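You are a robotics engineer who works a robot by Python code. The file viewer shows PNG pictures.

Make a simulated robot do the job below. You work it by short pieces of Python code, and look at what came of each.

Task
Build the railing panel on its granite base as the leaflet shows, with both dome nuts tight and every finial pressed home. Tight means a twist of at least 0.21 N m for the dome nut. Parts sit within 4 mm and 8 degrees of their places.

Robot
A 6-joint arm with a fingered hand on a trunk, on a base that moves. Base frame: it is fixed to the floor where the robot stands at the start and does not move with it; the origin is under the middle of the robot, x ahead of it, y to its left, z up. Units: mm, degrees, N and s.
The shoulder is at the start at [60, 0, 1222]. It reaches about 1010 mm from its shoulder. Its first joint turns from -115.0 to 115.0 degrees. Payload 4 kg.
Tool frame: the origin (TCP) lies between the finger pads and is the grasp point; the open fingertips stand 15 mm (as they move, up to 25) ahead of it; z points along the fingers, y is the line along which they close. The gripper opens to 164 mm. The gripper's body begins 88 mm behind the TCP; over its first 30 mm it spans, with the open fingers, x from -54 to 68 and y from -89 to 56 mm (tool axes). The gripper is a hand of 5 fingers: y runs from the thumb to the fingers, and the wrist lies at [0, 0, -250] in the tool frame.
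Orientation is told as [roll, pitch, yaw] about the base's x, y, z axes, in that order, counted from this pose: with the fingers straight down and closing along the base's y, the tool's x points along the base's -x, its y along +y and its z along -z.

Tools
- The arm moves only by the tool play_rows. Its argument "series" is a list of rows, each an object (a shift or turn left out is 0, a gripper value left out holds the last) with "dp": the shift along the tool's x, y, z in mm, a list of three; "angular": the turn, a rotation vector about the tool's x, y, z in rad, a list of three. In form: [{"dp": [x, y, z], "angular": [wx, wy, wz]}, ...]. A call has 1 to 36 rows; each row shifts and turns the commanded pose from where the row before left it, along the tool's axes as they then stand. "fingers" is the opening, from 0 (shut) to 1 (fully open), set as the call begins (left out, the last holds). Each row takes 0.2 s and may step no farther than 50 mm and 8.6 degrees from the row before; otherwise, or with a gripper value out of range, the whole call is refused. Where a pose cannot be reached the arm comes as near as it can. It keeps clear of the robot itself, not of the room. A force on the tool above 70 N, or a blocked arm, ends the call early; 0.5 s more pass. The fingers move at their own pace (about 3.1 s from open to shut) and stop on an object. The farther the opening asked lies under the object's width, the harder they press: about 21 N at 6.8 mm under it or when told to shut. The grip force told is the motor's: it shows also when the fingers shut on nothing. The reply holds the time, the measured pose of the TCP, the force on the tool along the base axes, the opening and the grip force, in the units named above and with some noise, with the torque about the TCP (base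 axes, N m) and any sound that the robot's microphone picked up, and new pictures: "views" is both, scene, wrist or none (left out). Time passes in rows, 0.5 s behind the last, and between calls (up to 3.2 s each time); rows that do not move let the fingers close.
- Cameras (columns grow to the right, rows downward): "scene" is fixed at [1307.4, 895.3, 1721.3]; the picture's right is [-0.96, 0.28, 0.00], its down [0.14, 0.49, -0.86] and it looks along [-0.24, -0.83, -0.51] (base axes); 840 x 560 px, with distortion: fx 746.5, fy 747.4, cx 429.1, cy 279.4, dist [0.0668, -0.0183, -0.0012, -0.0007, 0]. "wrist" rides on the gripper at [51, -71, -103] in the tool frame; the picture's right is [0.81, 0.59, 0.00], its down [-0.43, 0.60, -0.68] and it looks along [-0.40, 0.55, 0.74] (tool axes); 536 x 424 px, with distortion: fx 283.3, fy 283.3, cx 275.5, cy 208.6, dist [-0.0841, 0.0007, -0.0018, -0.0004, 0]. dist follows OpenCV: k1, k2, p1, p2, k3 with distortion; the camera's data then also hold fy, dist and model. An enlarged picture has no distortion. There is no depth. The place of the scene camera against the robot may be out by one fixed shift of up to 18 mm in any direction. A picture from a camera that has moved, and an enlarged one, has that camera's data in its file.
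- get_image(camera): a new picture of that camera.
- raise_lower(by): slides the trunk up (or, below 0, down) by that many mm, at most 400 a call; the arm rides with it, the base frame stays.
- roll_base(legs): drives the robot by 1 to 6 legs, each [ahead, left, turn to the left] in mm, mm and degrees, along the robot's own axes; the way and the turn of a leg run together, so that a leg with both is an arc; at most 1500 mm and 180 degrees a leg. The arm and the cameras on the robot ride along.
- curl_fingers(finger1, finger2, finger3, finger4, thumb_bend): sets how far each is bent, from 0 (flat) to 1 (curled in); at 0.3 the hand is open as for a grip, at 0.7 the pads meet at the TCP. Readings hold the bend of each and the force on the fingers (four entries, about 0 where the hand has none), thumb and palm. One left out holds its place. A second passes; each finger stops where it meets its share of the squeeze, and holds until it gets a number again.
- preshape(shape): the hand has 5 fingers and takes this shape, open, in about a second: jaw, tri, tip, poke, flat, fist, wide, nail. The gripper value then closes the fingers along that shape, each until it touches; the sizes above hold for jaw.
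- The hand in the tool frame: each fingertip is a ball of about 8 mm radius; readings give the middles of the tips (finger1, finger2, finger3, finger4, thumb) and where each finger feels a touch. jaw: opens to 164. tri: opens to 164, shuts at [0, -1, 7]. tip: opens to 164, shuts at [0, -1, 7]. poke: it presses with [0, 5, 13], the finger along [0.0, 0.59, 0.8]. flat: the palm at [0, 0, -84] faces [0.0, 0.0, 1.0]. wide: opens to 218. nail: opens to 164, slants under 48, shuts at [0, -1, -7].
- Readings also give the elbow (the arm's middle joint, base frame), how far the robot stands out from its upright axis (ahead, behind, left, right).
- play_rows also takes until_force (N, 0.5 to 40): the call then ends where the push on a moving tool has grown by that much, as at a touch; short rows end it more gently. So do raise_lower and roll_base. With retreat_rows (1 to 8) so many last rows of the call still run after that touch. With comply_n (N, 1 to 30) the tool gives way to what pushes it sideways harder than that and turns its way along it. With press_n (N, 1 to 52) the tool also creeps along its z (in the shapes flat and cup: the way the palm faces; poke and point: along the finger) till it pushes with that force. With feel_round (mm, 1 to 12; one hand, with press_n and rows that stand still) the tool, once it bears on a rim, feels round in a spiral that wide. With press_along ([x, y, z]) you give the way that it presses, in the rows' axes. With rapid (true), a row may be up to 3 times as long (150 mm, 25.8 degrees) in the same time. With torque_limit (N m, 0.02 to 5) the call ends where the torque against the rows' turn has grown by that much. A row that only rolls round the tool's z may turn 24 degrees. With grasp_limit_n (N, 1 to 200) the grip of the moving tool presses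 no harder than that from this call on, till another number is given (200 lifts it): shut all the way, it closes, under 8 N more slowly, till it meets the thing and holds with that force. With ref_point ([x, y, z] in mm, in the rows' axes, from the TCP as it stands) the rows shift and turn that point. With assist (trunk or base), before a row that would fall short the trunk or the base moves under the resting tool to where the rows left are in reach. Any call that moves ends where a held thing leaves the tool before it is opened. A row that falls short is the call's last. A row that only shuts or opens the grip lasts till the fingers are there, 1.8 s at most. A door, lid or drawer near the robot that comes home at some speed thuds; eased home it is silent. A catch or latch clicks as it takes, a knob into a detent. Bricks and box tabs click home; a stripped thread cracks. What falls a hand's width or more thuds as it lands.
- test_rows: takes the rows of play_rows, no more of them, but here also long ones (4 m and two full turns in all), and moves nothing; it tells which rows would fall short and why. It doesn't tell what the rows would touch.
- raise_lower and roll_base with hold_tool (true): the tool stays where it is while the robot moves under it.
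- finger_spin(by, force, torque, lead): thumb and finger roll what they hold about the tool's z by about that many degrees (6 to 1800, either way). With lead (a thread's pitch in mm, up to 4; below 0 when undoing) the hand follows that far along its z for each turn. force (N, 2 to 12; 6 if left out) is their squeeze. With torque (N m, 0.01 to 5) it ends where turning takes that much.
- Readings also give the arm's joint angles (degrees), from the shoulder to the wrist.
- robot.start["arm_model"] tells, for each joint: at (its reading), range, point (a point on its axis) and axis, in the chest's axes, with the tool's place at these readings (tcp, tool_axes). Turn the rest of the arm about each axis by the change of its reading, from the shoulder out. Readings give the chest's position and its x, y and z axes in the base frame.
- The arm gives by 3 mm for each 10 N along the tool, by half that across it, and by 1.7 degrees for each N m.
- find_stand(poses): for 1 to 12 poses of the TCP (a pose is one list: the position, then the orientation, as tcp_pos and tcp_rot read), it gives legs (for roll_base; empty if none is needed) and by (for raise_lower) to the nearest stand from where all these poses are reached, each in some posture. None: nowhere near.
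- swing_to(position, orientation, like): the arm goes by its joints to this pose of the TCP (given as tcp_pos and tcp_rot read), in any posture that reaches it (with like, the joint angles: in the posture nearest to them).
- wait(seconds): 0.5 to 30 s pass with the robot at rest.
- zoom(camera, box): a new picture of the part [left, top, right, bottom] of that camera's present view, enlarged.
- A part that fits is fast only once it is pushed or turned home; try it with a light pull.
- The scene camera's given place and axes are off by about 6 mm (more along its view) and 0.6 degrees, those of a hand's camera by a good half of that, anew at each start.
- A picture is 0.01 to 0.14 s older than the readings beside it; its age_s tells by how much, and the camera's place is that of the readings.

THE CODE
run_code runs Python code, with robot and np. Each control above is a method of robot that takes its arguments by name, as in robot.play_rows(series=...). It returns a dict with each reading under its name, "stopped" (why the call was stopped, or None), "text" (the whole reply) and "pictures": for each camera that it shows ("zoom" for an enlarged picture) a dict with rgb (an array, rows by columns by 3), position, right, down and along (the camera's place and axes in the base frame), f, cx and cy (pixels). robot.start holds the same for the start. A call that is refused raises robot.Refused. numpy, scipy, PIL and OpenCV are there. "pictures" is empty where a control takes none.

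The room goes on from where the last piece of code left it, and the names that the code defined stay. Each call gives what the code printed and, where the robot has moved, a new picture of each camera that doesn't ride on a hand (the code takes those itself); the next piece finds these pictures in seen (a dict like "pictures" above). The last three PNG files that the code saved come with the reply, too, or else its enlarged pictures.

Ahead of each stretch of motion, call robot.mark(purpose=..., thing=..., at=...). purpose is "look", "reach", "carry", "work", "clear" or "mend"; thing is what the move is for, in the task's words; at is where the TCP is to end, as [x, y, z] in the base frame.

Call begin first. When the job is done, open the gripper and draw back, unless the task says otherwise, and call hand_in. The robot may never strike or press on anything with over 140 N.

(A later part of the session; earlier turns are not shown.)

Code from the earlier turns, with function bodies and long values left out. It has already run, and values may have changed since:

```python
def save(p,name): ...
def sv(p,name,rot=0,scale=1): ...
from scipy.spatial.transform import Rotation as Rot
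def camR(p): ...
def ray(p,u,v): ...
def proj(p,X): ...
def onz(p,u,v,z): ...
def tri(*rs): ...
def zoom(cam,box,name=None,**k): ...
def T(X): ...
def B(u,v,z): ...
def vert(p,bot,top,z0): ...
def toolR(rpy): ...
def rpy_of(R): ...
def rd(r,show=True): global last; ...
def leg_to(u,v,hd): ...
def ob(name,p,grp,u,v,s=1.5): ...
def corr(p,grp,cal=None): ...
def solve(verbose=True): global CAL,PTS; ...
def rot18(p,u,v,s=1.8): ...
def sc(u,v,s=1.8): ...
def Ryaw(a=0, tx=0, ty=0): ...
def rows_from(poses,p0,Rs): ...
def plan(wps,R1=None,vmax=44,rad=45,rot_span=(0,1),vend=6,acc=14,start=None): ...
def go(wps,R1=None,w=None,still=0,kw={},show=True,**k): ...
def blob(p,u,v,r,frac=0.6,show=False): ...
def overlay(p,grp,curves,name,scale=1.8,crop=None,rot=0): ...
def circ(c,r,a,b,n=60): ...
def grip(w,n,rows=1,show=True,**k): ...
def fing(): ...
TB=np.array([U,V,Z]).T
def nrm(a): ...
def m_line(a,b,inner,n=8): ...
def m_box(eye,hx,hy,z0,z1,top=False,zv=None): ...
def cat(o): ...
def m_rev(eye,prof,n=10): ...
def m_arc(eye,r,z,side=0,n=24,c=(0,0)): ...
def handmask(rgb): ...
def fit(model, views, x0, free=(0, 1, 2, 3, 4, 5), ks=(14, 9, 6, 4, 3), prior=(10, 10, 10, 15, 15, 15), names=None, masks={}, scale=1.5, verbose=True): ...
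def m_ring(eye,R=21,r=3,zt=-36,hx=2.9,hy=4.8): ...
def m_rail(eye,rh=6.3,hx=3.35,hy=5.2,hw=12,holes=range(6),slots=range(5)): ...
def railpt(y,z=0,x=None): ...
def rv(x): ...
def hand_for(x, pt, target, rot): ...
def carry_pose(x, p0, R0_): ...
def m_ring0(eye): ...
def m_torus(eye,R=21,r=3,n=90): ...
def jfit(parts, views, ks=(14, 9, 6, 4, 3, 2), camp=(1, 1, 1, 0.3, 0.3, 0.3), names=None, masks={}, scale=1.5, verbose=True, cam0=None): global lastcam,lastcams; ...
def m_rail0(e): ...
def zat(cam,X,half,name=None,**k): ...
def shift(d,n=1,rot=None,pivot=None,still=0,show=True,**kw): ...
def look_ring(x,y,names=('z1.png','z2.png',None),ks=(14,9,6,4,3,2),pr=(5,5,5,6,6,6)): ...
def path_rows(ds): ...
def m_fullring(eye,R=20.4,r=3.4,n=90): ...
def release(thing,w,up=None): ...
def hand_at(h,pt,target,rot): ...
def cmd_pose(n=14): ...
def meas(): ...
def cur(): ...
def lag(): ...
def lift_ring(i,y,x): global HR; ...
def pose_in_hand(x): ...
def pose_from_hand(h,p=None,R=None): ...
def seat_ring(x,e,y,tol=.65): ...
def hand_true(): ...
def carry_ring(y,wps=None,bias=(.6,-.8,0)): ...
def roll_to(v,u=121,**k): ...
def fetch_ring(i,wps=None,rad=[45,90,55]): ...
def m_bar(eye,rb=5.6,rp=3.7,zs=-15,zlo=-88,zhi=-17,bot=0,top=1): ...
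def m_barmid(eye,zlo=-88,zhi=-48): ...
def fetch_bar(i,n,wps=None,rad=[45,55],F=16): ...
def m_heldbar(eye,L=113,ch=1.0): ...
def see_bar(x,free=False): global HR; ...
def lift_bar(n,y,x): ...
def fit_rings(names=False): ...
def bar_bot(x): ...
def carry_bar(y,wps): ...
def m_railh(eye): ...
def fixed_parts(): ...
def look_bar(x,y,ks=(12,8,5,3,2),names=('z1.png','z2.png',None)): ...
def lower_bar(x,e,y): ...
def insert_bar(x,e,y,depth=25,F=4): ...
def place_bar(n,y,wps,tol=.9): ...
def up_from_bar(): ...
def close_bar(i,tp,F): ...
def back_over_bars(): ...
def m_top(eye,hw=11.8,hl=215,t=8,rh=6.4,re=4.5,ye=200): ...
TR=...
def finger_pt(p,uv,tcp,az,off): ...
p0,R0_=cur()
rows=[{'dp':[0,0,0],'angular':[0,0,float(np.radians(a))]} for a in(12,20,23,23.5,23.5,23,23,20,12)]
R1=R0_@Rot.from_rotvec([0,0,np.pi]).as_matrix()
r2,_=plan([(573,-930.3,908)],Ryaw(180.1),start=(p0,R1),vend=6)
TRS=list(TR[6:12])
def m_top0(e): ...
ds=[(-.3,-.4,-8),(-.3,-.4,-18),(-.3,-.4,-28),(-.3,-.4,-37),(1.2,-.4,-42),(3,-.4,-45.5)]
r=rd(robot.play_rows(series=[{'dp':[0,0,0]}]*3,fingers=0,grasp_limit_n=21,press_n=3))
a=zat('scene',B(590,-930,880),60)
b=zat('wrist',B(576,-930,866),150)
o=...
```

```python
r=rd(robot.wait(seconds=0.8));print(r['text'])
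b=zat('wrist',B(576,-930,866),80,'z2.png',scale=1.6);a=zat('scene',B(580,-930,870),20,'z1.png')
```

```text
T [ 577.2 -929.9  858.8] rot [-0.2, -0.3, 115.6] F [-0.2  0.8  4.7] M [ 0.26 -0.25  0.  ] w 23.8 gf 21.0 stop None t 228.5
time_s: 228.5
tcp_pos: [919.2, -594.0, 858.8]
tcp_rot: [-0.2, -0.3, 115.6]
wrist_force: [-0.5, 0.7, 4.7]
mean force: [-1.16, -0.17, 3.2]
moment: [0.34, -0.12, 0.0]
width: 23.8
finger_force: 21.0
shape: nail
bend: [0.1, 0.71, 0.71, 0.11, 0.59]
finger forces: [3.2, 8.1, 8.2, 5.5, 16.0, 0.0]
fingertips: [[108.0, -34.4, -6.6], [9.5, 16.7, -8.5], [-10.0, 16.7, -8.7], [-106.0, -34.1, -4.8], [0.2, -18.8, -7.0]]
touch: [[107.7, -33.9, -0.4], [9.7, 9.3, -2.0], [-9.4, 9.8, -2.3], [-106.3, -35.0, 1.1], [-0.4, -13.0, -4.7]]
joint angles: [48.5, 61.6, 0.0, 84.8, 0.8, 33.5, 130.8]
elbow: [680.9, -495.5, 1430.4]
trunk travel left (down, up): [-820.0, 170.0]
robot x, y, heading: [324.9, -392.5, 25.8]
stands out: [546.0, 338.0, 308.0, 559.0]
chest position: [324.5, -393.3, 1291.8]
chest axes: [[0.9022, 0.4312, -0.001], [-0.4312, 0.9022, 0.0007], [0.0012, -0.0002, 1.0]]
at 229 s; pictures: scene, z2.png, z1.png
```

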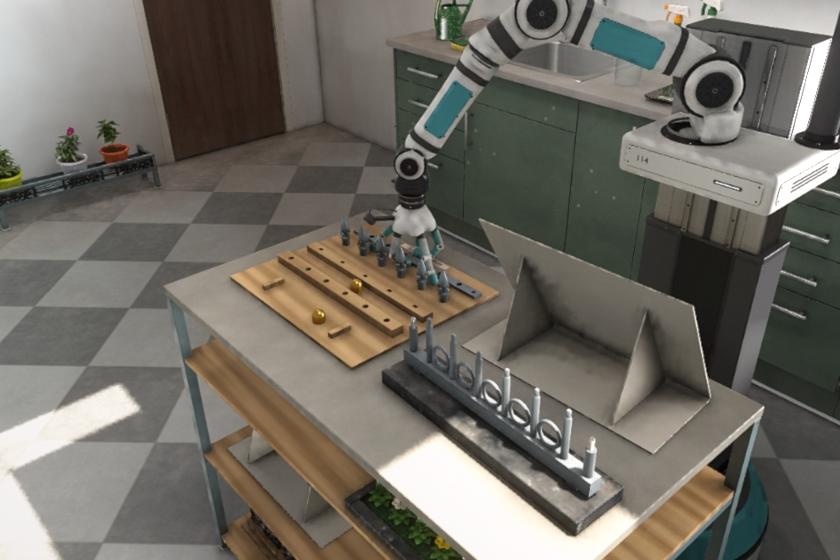

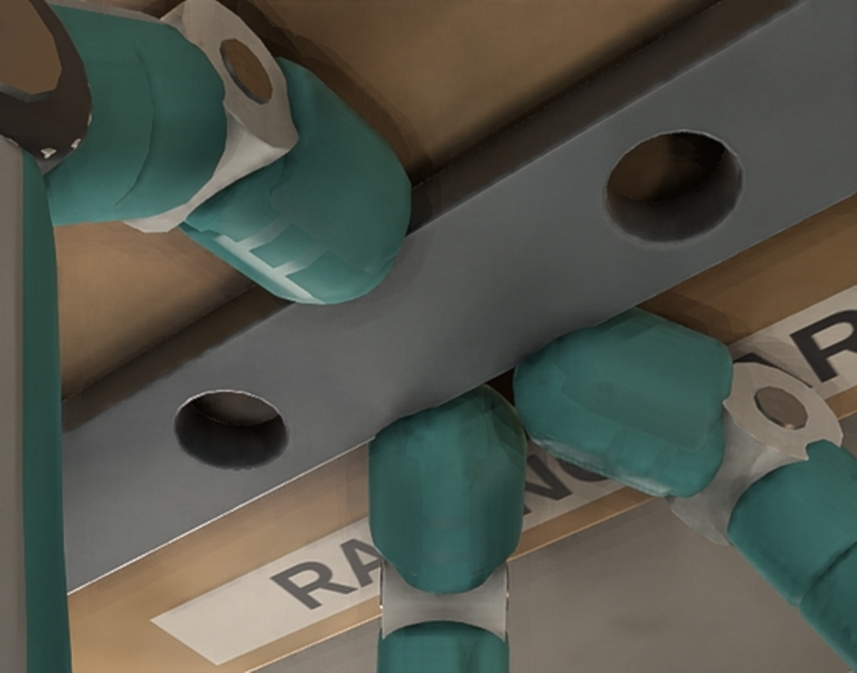

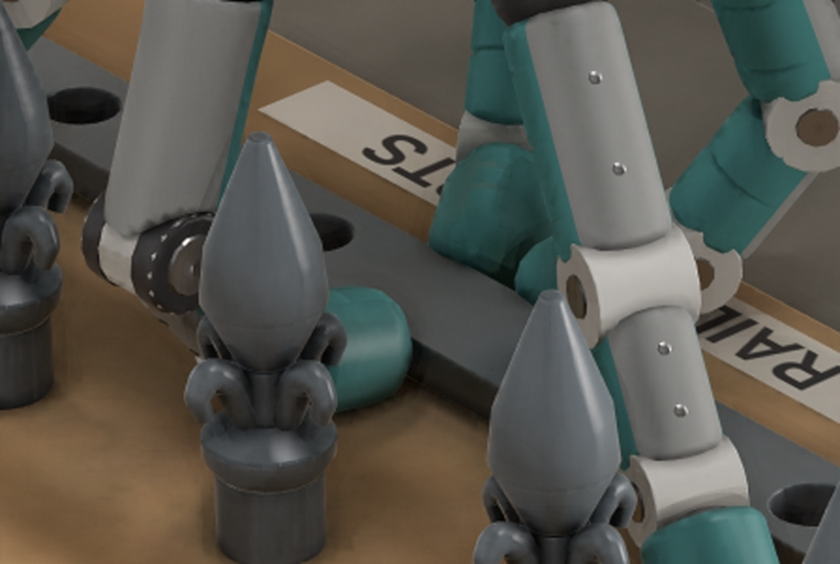

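```python
robot.mark(purpose='carry',thing='top rail',at=B(*(railpt(0)+[0,0,51])).tolist())
p0,R0_=cur();xt=o[0][:6]
r=rd(robot.play_rows(series=path_rows([(0,0,4),(-.5,0,11),(-1,0,19),(-1.5,0,27)])+[{'dp':[0,0,0]}]*2));print(r['text'])
def see_top(x,pr=(3,3,3,3,10,3),extra=[],names=['z1.png',None,'z2.png','z3.png'],ks=(16,12,8,6,4,3,2)):
    R=rv(x[3:6]);vs=[(zat('scene',TB@(x[:3]+R@[0,y,0]),38),'S') for y in(-150,0,150)]+[(zat('wrist',TB@x[:3],190),'w')]
    x=jfit([(m_top0,x[:6],pr)]+extra,vs,camp=(1.5,1.5,1.5,.2,.2,.2),names=names,ks=ks,verbose=not extra)[0];return x
xt=see_top(carry_pose(xt,p0,R0_))
```

```text
T [ 574.7 -931.   884.2] rot [0.1, 0.0, 115.6] F [-0.1 -0.2 -5.7] M [ 0.01 -0.02  0.  ] w 23.3 gf 21.6 stop None t 229.9
time_s: 229.9
tcp_pos: [917.4, -596.1, 884.2]
tcp_rot: [0.1, 0.0, 115.6]
wrist_force: [0.0, -0.2, -5.7]
mean force: [-0.55, -0.03, -5.43]
moment: [0.02, -0.01, 0.0]
width: 23.3
finger_force: 21.6
shape: nail
bend: [0.19, 0.71, 0.71, 0.17, 0.59]
finger forces: [0.0, 9.6, 9.8, 0.0, 19.3, 0.1]
fingertips: [[96.6, -32.5, 1.2], [9.5, 16.7, -8.5], [-10.0, 16.7, -8.7], [-100.1, -32.3, -0.8], [0.2, -18.8, -7.0]]
touch: [-, [10.0, 9.7, -1.4], [-10.1, 10.4, -1.9], -, [0.0, -13.7, -5.1]]
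joint angles: [48.4, 58.1, 0.0, 87.0, -0.1, 34.8, 131.6]
elbow: [674.1, -493.6, 1443.9]
joints allow a turn about the tool's z of: [40.0, -300.0]
trunk travel left (down, up): [-820.0, 170.0]
robot x, y, heading: [324.9, -392.5, 25.8]
stands out: [545.0, 338.0, 308.0, 549.0]
chest position: [325.1, -394.7, 1291.1]
chest axes: [[0.9023, 0.4312, -0.0017], [-0.4312, 0.9023, 0.0013], [0.0021, -0.0005, 1.0]]
 part [ 575.66 -931.11  890.01    1.11   -1.19    0.29]
 cam [ 0.16 -0.58 -0.63  0.02 -0.01 -0.01] inliers [[(183, 197)], [(272, 293)], [(186, 199)], [(168, 195)]]
at 230 s; pictures: scene, z1.png, z2.png, z3.png
```

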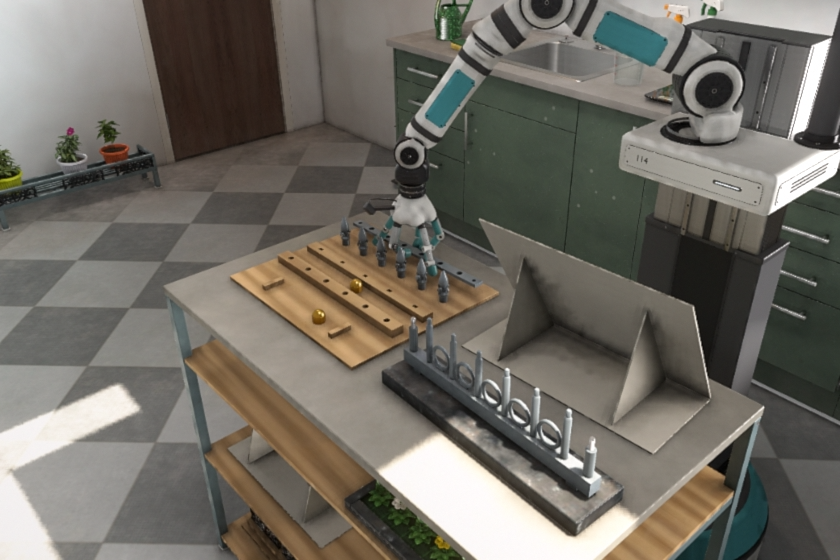

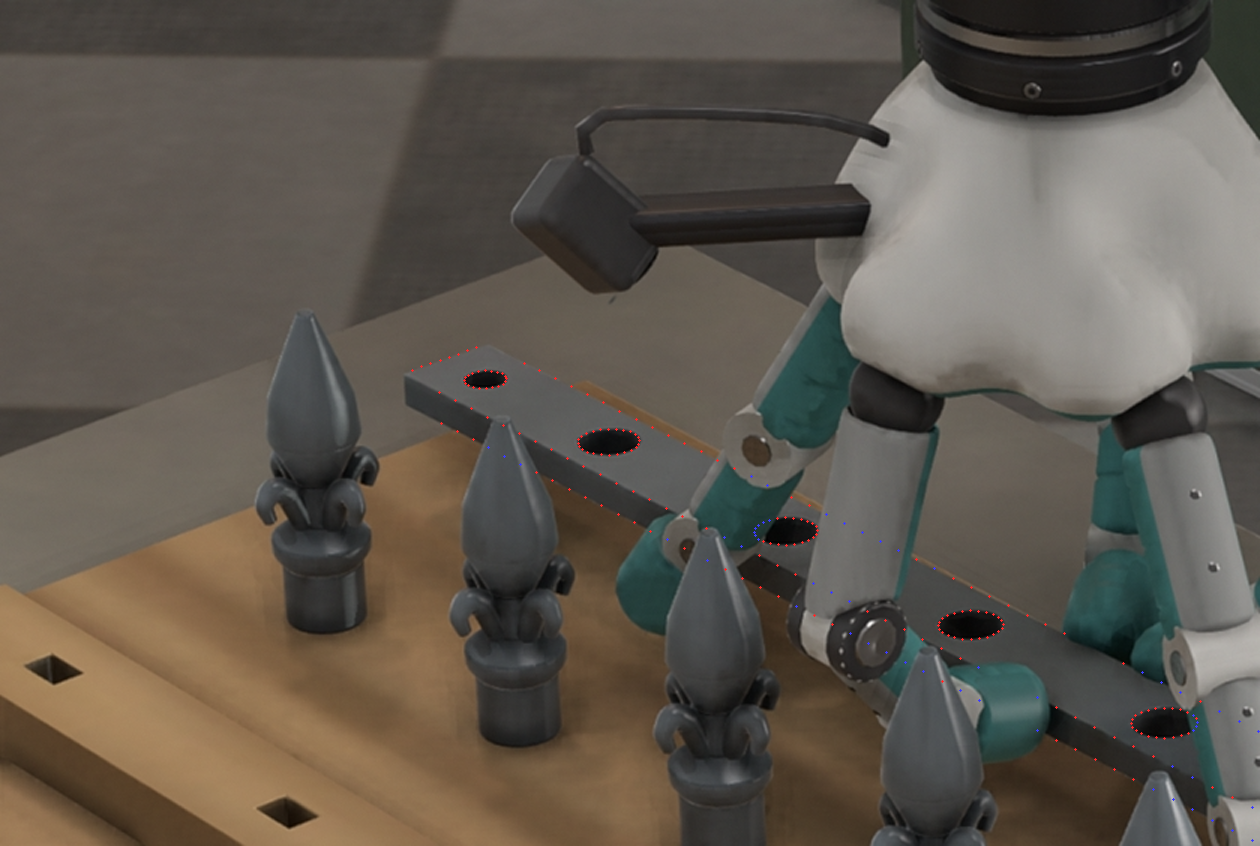

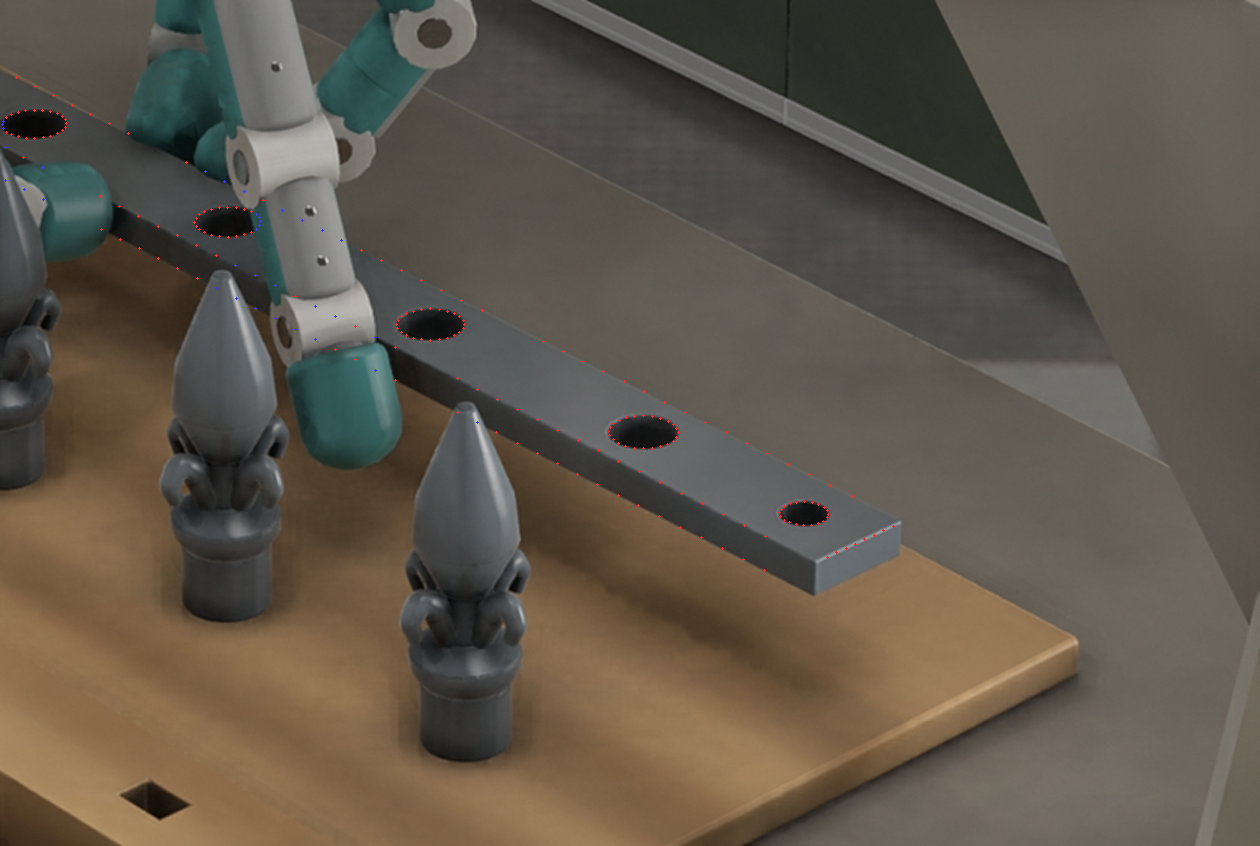

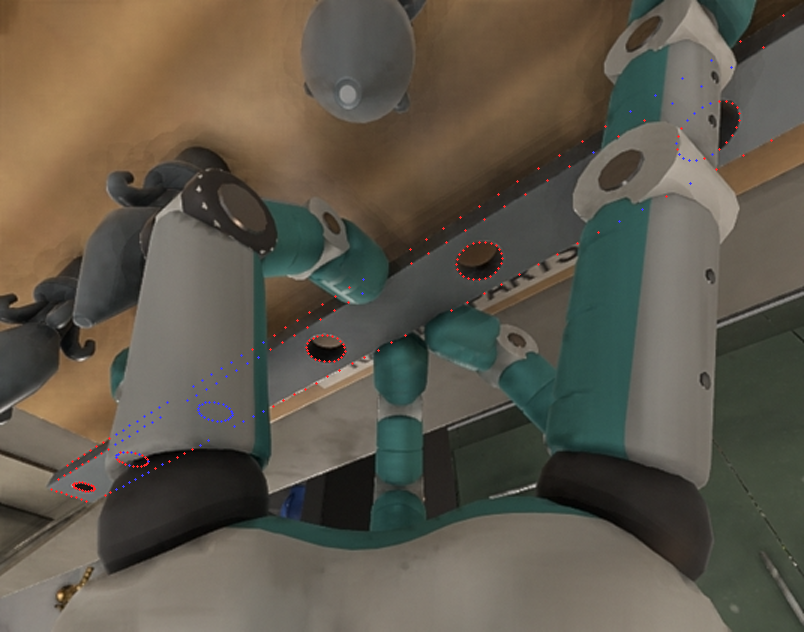

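```python
HT=pose_in_hand(xt);print(HT[0])
def m_setbar(eye,zlo=-45):
    return cat([m_rev(eye,[((5.96,zlo),(5.96,-19))],n=12),m_rev(eye,[((3.95,-11),(3.95,-2))],n=24),m_arc(eye,2.9,0,-1,8)])
def m_setbar_b(eye): # origin at the hole's mouth
    P,Tn,I=m_setbar(eye-[0,0,90.4]);return P+[0,0,90.4],Tn,I+[0,0,90.4]
BS={}
for j in range(6):
    c=railpt(-155+62*j);a=zat('scene',TB@(c+[0,0,70]),22)
    BS[j]=jfit([(m_setbar_b,list(c)+[0,0,0],[.1,.1,.2,2,2,0])],[(a,'S')],ks=(10,6,4,3,2),verbose=False)[0]
    print(j,(BS[j][:3]+rv(BS[j][3:6])@[0,0,90.4]-c).round(2))
tp,Rt=hand_at(HT,(0,0,0),railpt(0,105),[0,0,-1.68]);print(tp,rpy_of(Rt))
p=T(cur()[0])
r=go([(p[0],p[1],1000),(700,-915,1035),(825,-890,1035)],rad=[40,60],acc=8,vmax=38,vend=8);fing()
assert not r['stopped'] and r['wrist_force'][2]<-3.5
xt=see_top(pose_from_hand(HT));HT=pose_in_hand(xt);print(HT[0])
```

```text
[ 0.13 -0.99 -5.81]
0 [ 0.47  0.33 90.4 ]
1 [ 0.71  0.37 90.4 ]
2 [ 0.81  0.47 90.4 ]
3 [ 0.2   0.19 90.39]
4 [ 0.31  0.62 90.39]
5 [ 0.57  0.22 90.39]
[ 857.12 -404.87 1013.51] [  1.29   1.11 113.64]
T [ 825.6 -889.8 1034.1] rot [0.1, 0.0, 115.5] F [-0.1  0.6 -5. ] M [0.   0.05 0.  ] w 23.1 gf 20.7 stop None t 233.7
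  tips [[11.9, 15.9, -6.8], [-11.7, 15.6, -7.6], [0.2, -20.7, -7.0]] ff [0.0, 10.2, 11.1, 0.1, 20.9, 0.0] ['touch: [-, [12.8, 9.3, -1.2], [-13.4, 9.3, -0.7], -, [-1.4, -15.7, -3.1]]']
 part [ 827.27 -892.27 1037.69    1.59   -3.71    0.14]
 cam [-1.34 -0.34 -0.63 -0.03 -0.02 -0.03] inliers [[(149, 164)], [(239, 255)], [(168, 178)], [(168, 188)]]
[ 2.48 -1.62 -3.59]
at 234 s; pictures: scene, z1.png, z2.png, z3.png
```

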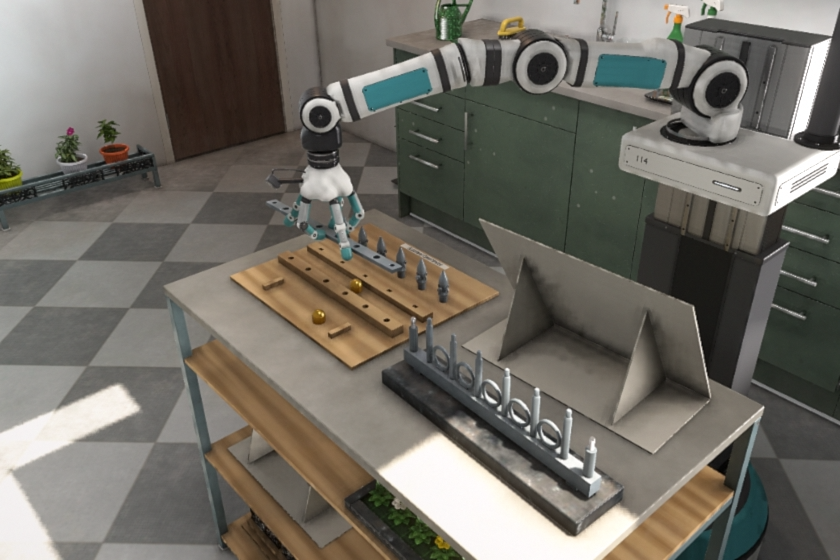

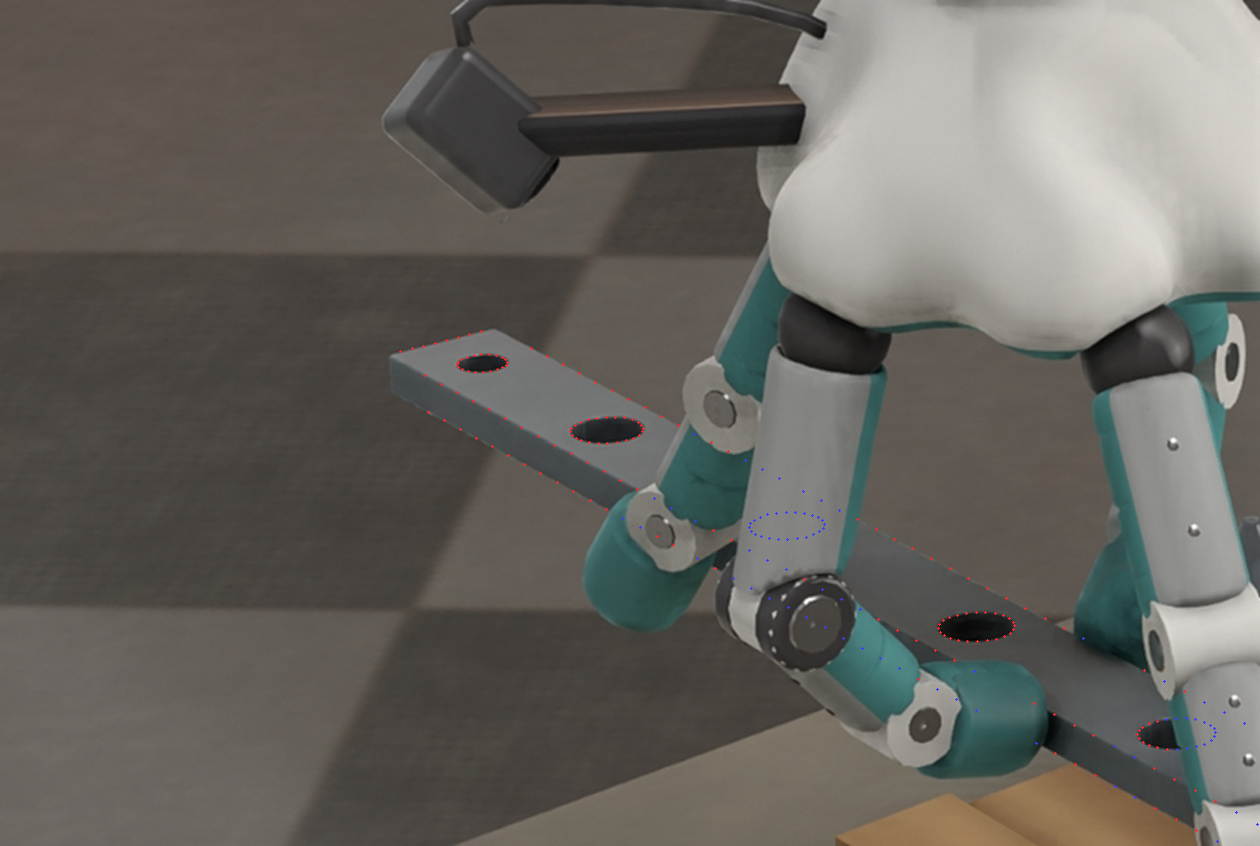

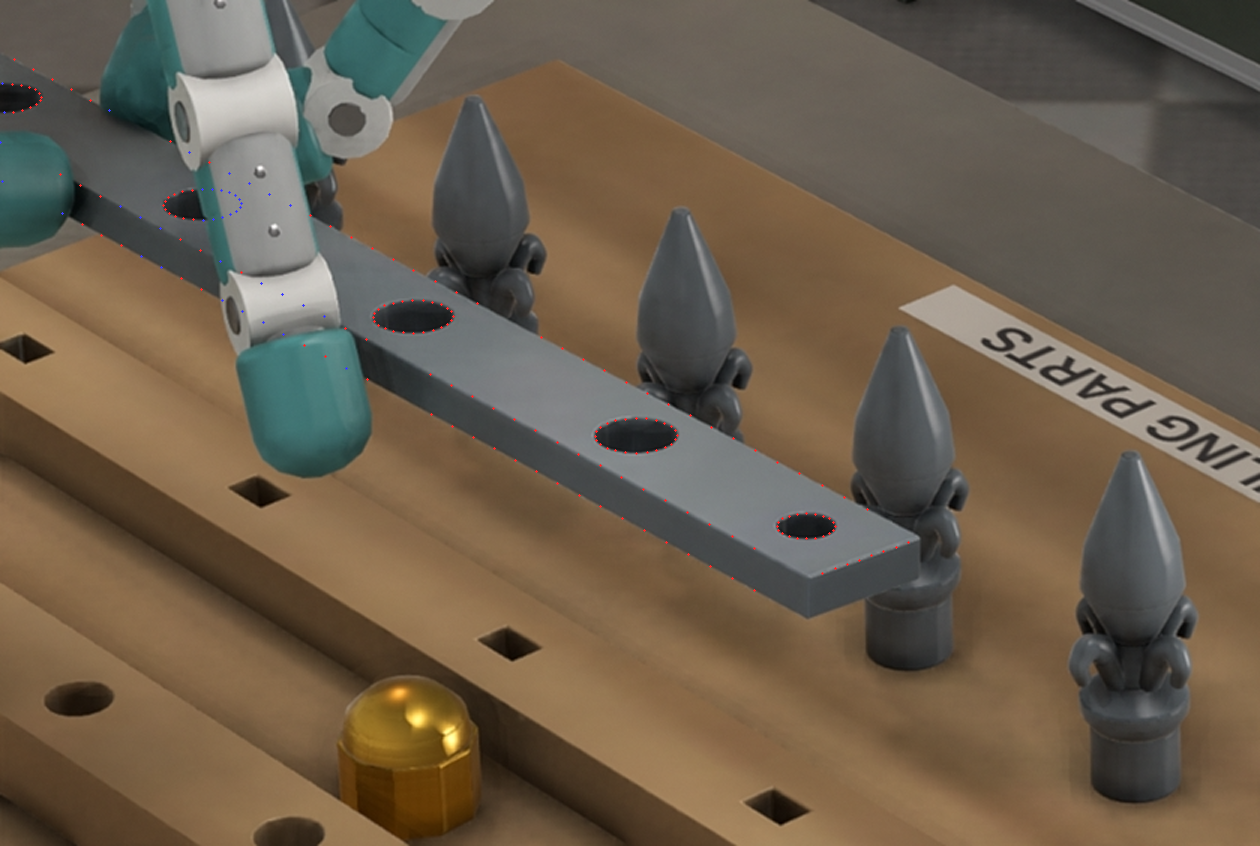

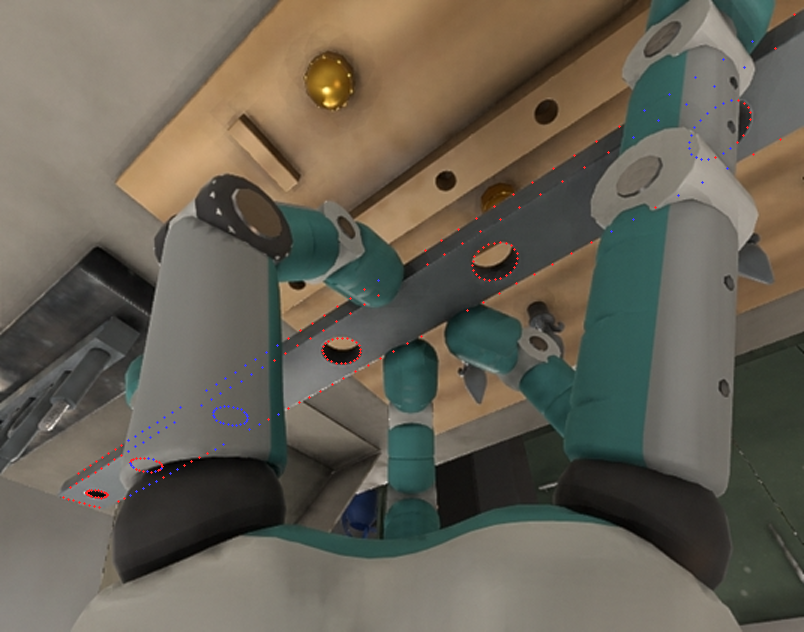

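```python
Ms=[];Rs_=[]
for k in range(6):
    g=robot.get_image(camera='wrist')
    if 'tcp_pos' not in g: print(g.keys());break
    p=g['pictures']['wrist'];R=toolR(g['tcp_rot']);Ms.append(R.T@(p['position']-g['tcp_pos']));Rs_.append(camR(p)@R);print(g['time_s'],T(g['tcp_pos']),g['tcp_rot'],Ms[-1],g.get('touch'),g.get('finger forces'))
b=zat('wrist',TB@xt[:3],60,'z2.png',scale=1.6);a=zat('scene',TB@xt[:3],14,'z1.png')
```

```text
dict_keys(['stopped', 'text', 'taken', 'pictures'])
at 234 s; pictures: z2.png, z1.png
```

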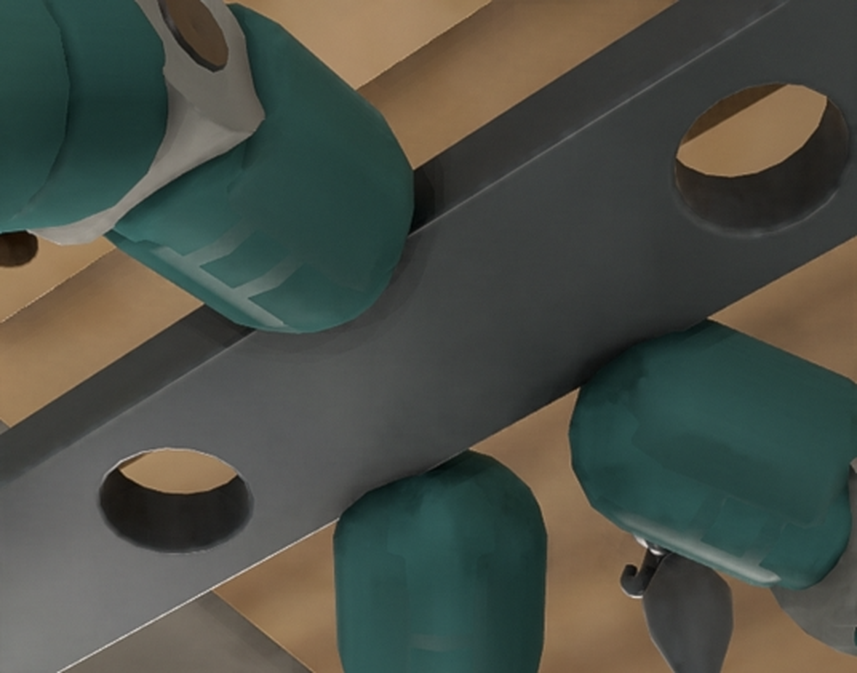

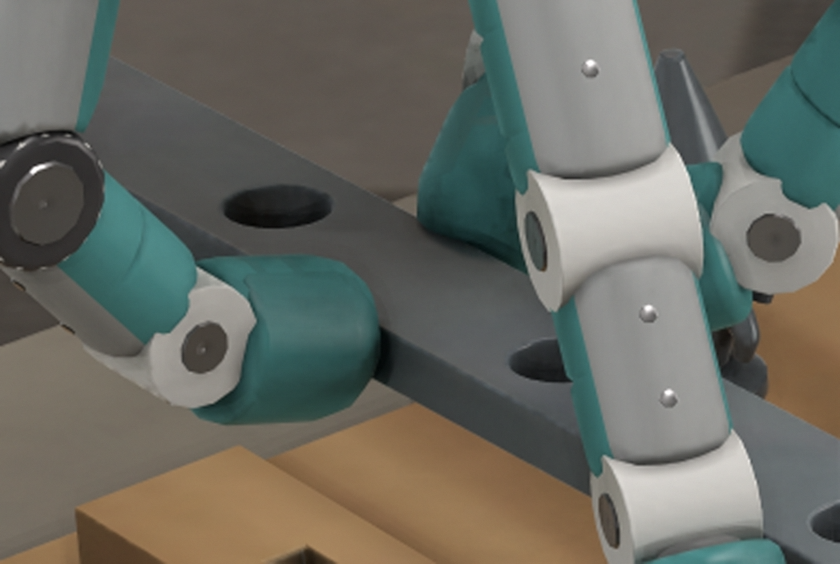

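```python
def in_cam(x):
    q=lastcams[-1];return (camR(q)@(TB@x[:3]-q['position'])).round(2)
print(in_cam(xt))
r=roll_to(-243,124);fing()
assert not r['stopped'] and r['wrist_force'][2]<-3.5
def bar_parts(): return [(m_setbar_b,BS[j][:6],[]) for j in range(6)]
HT=(np.array([.5,-.8,-4.8]),HT[1])
tp,Rt=hand_at(HT,(0,0,0),railpt(0,108),[0,0,-1.68]);print(tp,rpy_of(Rt))
rows,_=plan([(tp[0],tp[1],1036),tp],Rt,rad=12,acc=8,vmax=38,vend=5,rot_span=(0,.8));t=robot.test_rows(series=rows)['text'];print(t[:300])
if t.startswith('every'):
    r=rd(robot.play_rows(series=rows));fing();lag();print(r['joint angles'])
    xt=see_top(pose_from_hand(HT),extra=bar_parts()+fixed_parts()[1:]);print(xt,lastcam,in_cam(xt),xt[:3]-railpt(0))
```

```text
[  1.58  -7.04 135.89]
T [ 826.1 -637.9 1035.7] rot [0.1, 0.1, 115.6] F [-1.5  0.4 -5.6] M [0.01 0.04 0.01] w 23.3 gf 20.7 stop None t 235.9
  base [ 122.2 -245.1] 25.7
  tips [[12.4, 16.7, -6.4], [-13.4, 16.1, -7.5], [0.2, -20.7, -7.0]] ff [0.0, 10.4, 10.6, 0.1, 20.0, 0.0] ['touch: [-, [13.4, 9.6, -0.5], [-14.1, 9.1, 0.0], -, [-1.0, -15.2, -1.3]]']
[ 857.13 -404.52 1017.55] [  3.81   1.58 113.73]
every row is in reach
fingertips at the last pose, as now bent (base frame): [[1016.0, -76.0, 1016.0], [938.0, -17.0, 1026.0], [928.0, 6.0, 1025.0], [936.0, 105.0, 1013.0], [966.0, 9.0, 1023.0]]
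T [ 856.8 -404.9 1017.6] rot [3.8, 1.6, 113.8] F [ 0.  -0.2 -4.9] M [ 0.03  0.01 -0.01] w 23.1 gf 20.6 stop None t 239.1
  tips [[12.4, 16.7, -6.4], [-13.4, 16.1, -7.5], [0.2, -20.7, -7.0]] ff [0.0, 9.7, 10.1, 0.1, 19.3, 0.2] ['touch: [-, [14.1, 10.1, -0.2], [-13.8, 9.0, 0.1], -, [-0.5, -16.0, -1.2]]']
  measured - commanded [-0.1 -0.4  0.1]
[13.1, 61.8, 0.0, 56.1, -2.5, 65.4, 169.8]
[ 858.99 -405.34 1020.62    0.78   -4.26   -1.54] [-2.56 -0.58 -1.27  0.17 -0.08 -0.1 ] [  1.87  -7.14 136.32] [  0.75  -0.35 106.32]
at 239 s; pictures: scene, z1.png, z2.png, z3.png
```

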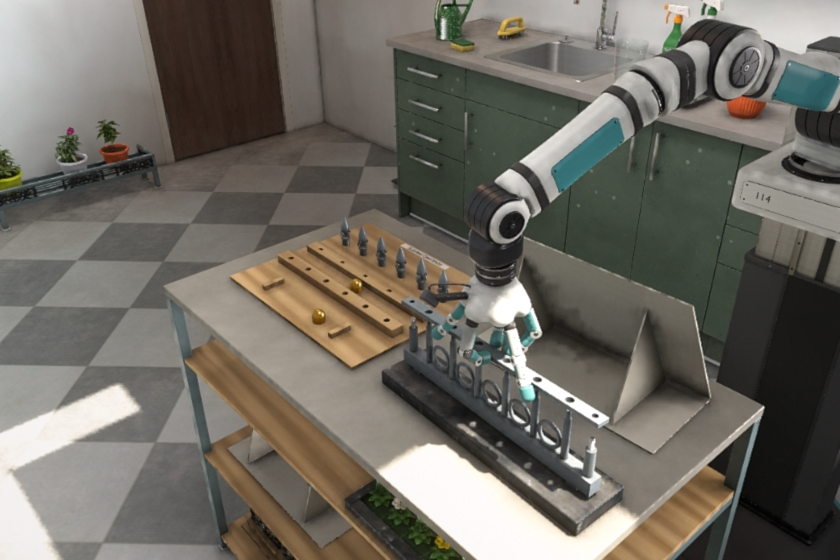

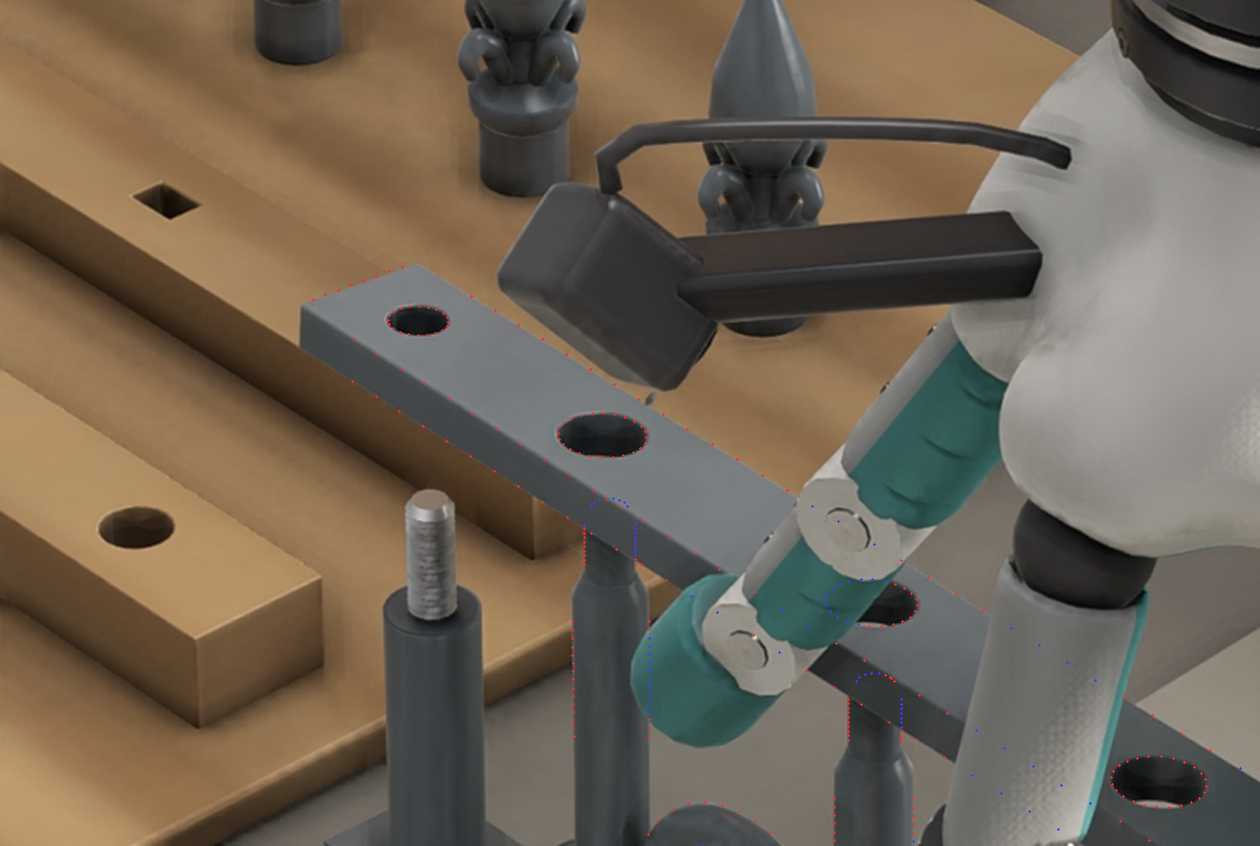

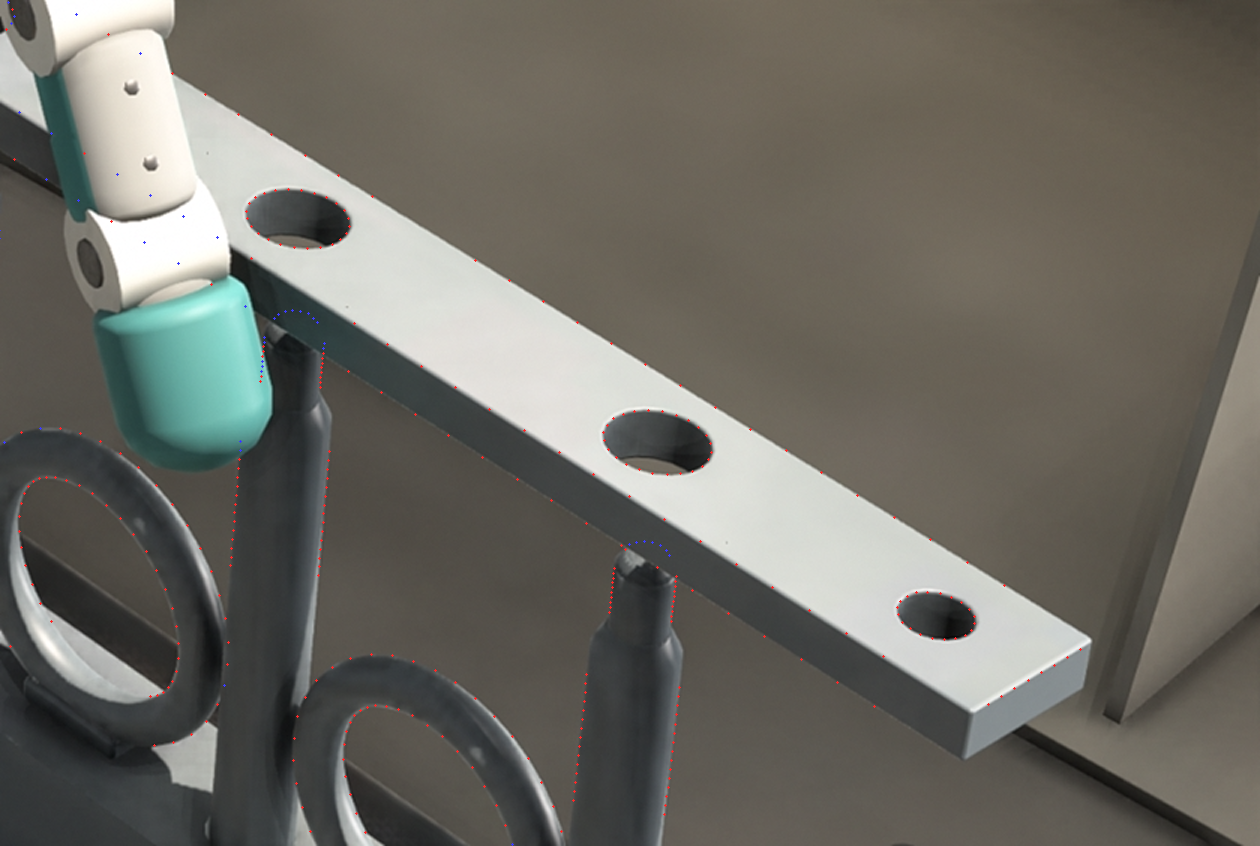

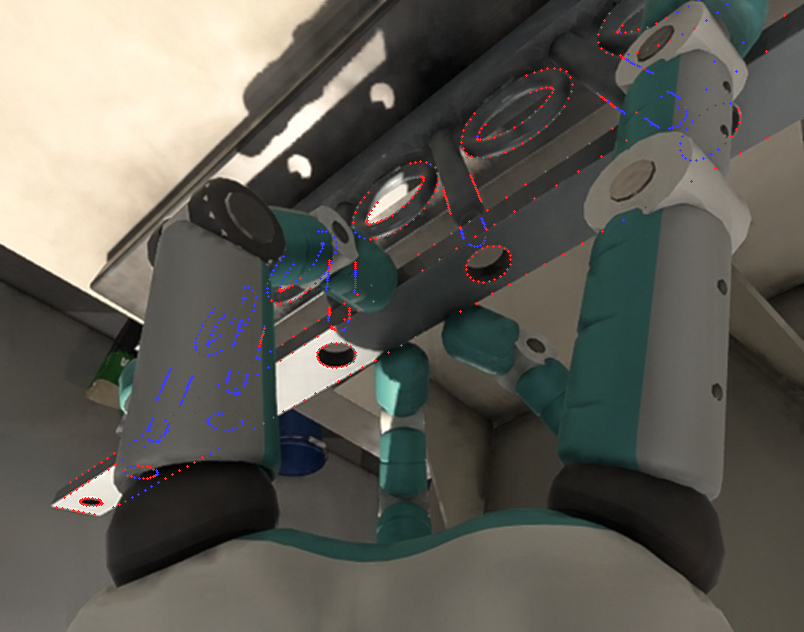

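```python
p0,R0_=cur()
def poses_about(piv,rot,ds,fr):
    p,R=cur();c=TB@np.array(piv);out=[]
    for d,f in zip(ds,fr):
        D=TB@rv(np.array(rot)*f)@TB.T;out.append((c+D@(p-c)+TB@np.array(d,float),D@R))
    return rows_from(out,p,R)
ds=[(-.3,.3,-1.5),(-.5,.5,-4)]+[(-.5,.5,-4-5*i) for i in range(1,10)]
rows=poses_about(xt[:3]-[0,0,4],[-.8,4.3,-.14],ds,[.5]+[1]*10)
t=robot.test_rows(series=rows)['text'];print(t[:100])
r=rd(robot.play_rows(series=rows,until_force=5));fing();print(r['joint angles'])
xt=see_top(carry_pose(xt,p0,R0_),extra=bar_parts()+fixed_parts()[1:]);print(xt,lastcam,in_cam(xt),xt[:3]-railpt(0))
```

```text
every row is in reach
fingertips at the last pose, as now bent (base frame): [[1015.0, -76.0, 967.0]
T [ 855.8 -405.2  968.6] rot [8.0, 2.3, 114.0] F [-0.1 -0.9 -5.8] M [-0.    0.01  0.04] w 22.7 gf 20.8 stop None t 241.7
  tips [[12.4, 16.7, -6.4], [-13.4, 16.1, -7.5], [0.2, -20.7, -7.0]] ff [0.0, 8.3, 8.7, 0.0, 16.7, 0.0] ['touch: [-, [13.1, 8.5, 0.2], [-14.7, 8.9, 0.0], -, [-1.2, -15.5, -0.5]]']
[12.5, 70.3, 0.0, 47.6, -4.0, 69.2, 170.9]
[ 858.53 -404.7   971.4     0.07   -0.02   -1.73] [-0.95 -0.06 -0.45  0.06 -0.11 -0.07] [  1.97  -7.34 136.65] [ 0.29  0.29 57.1 ]
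at 242 s; pictures: scene, z1.png, z2.png, z3.png
```

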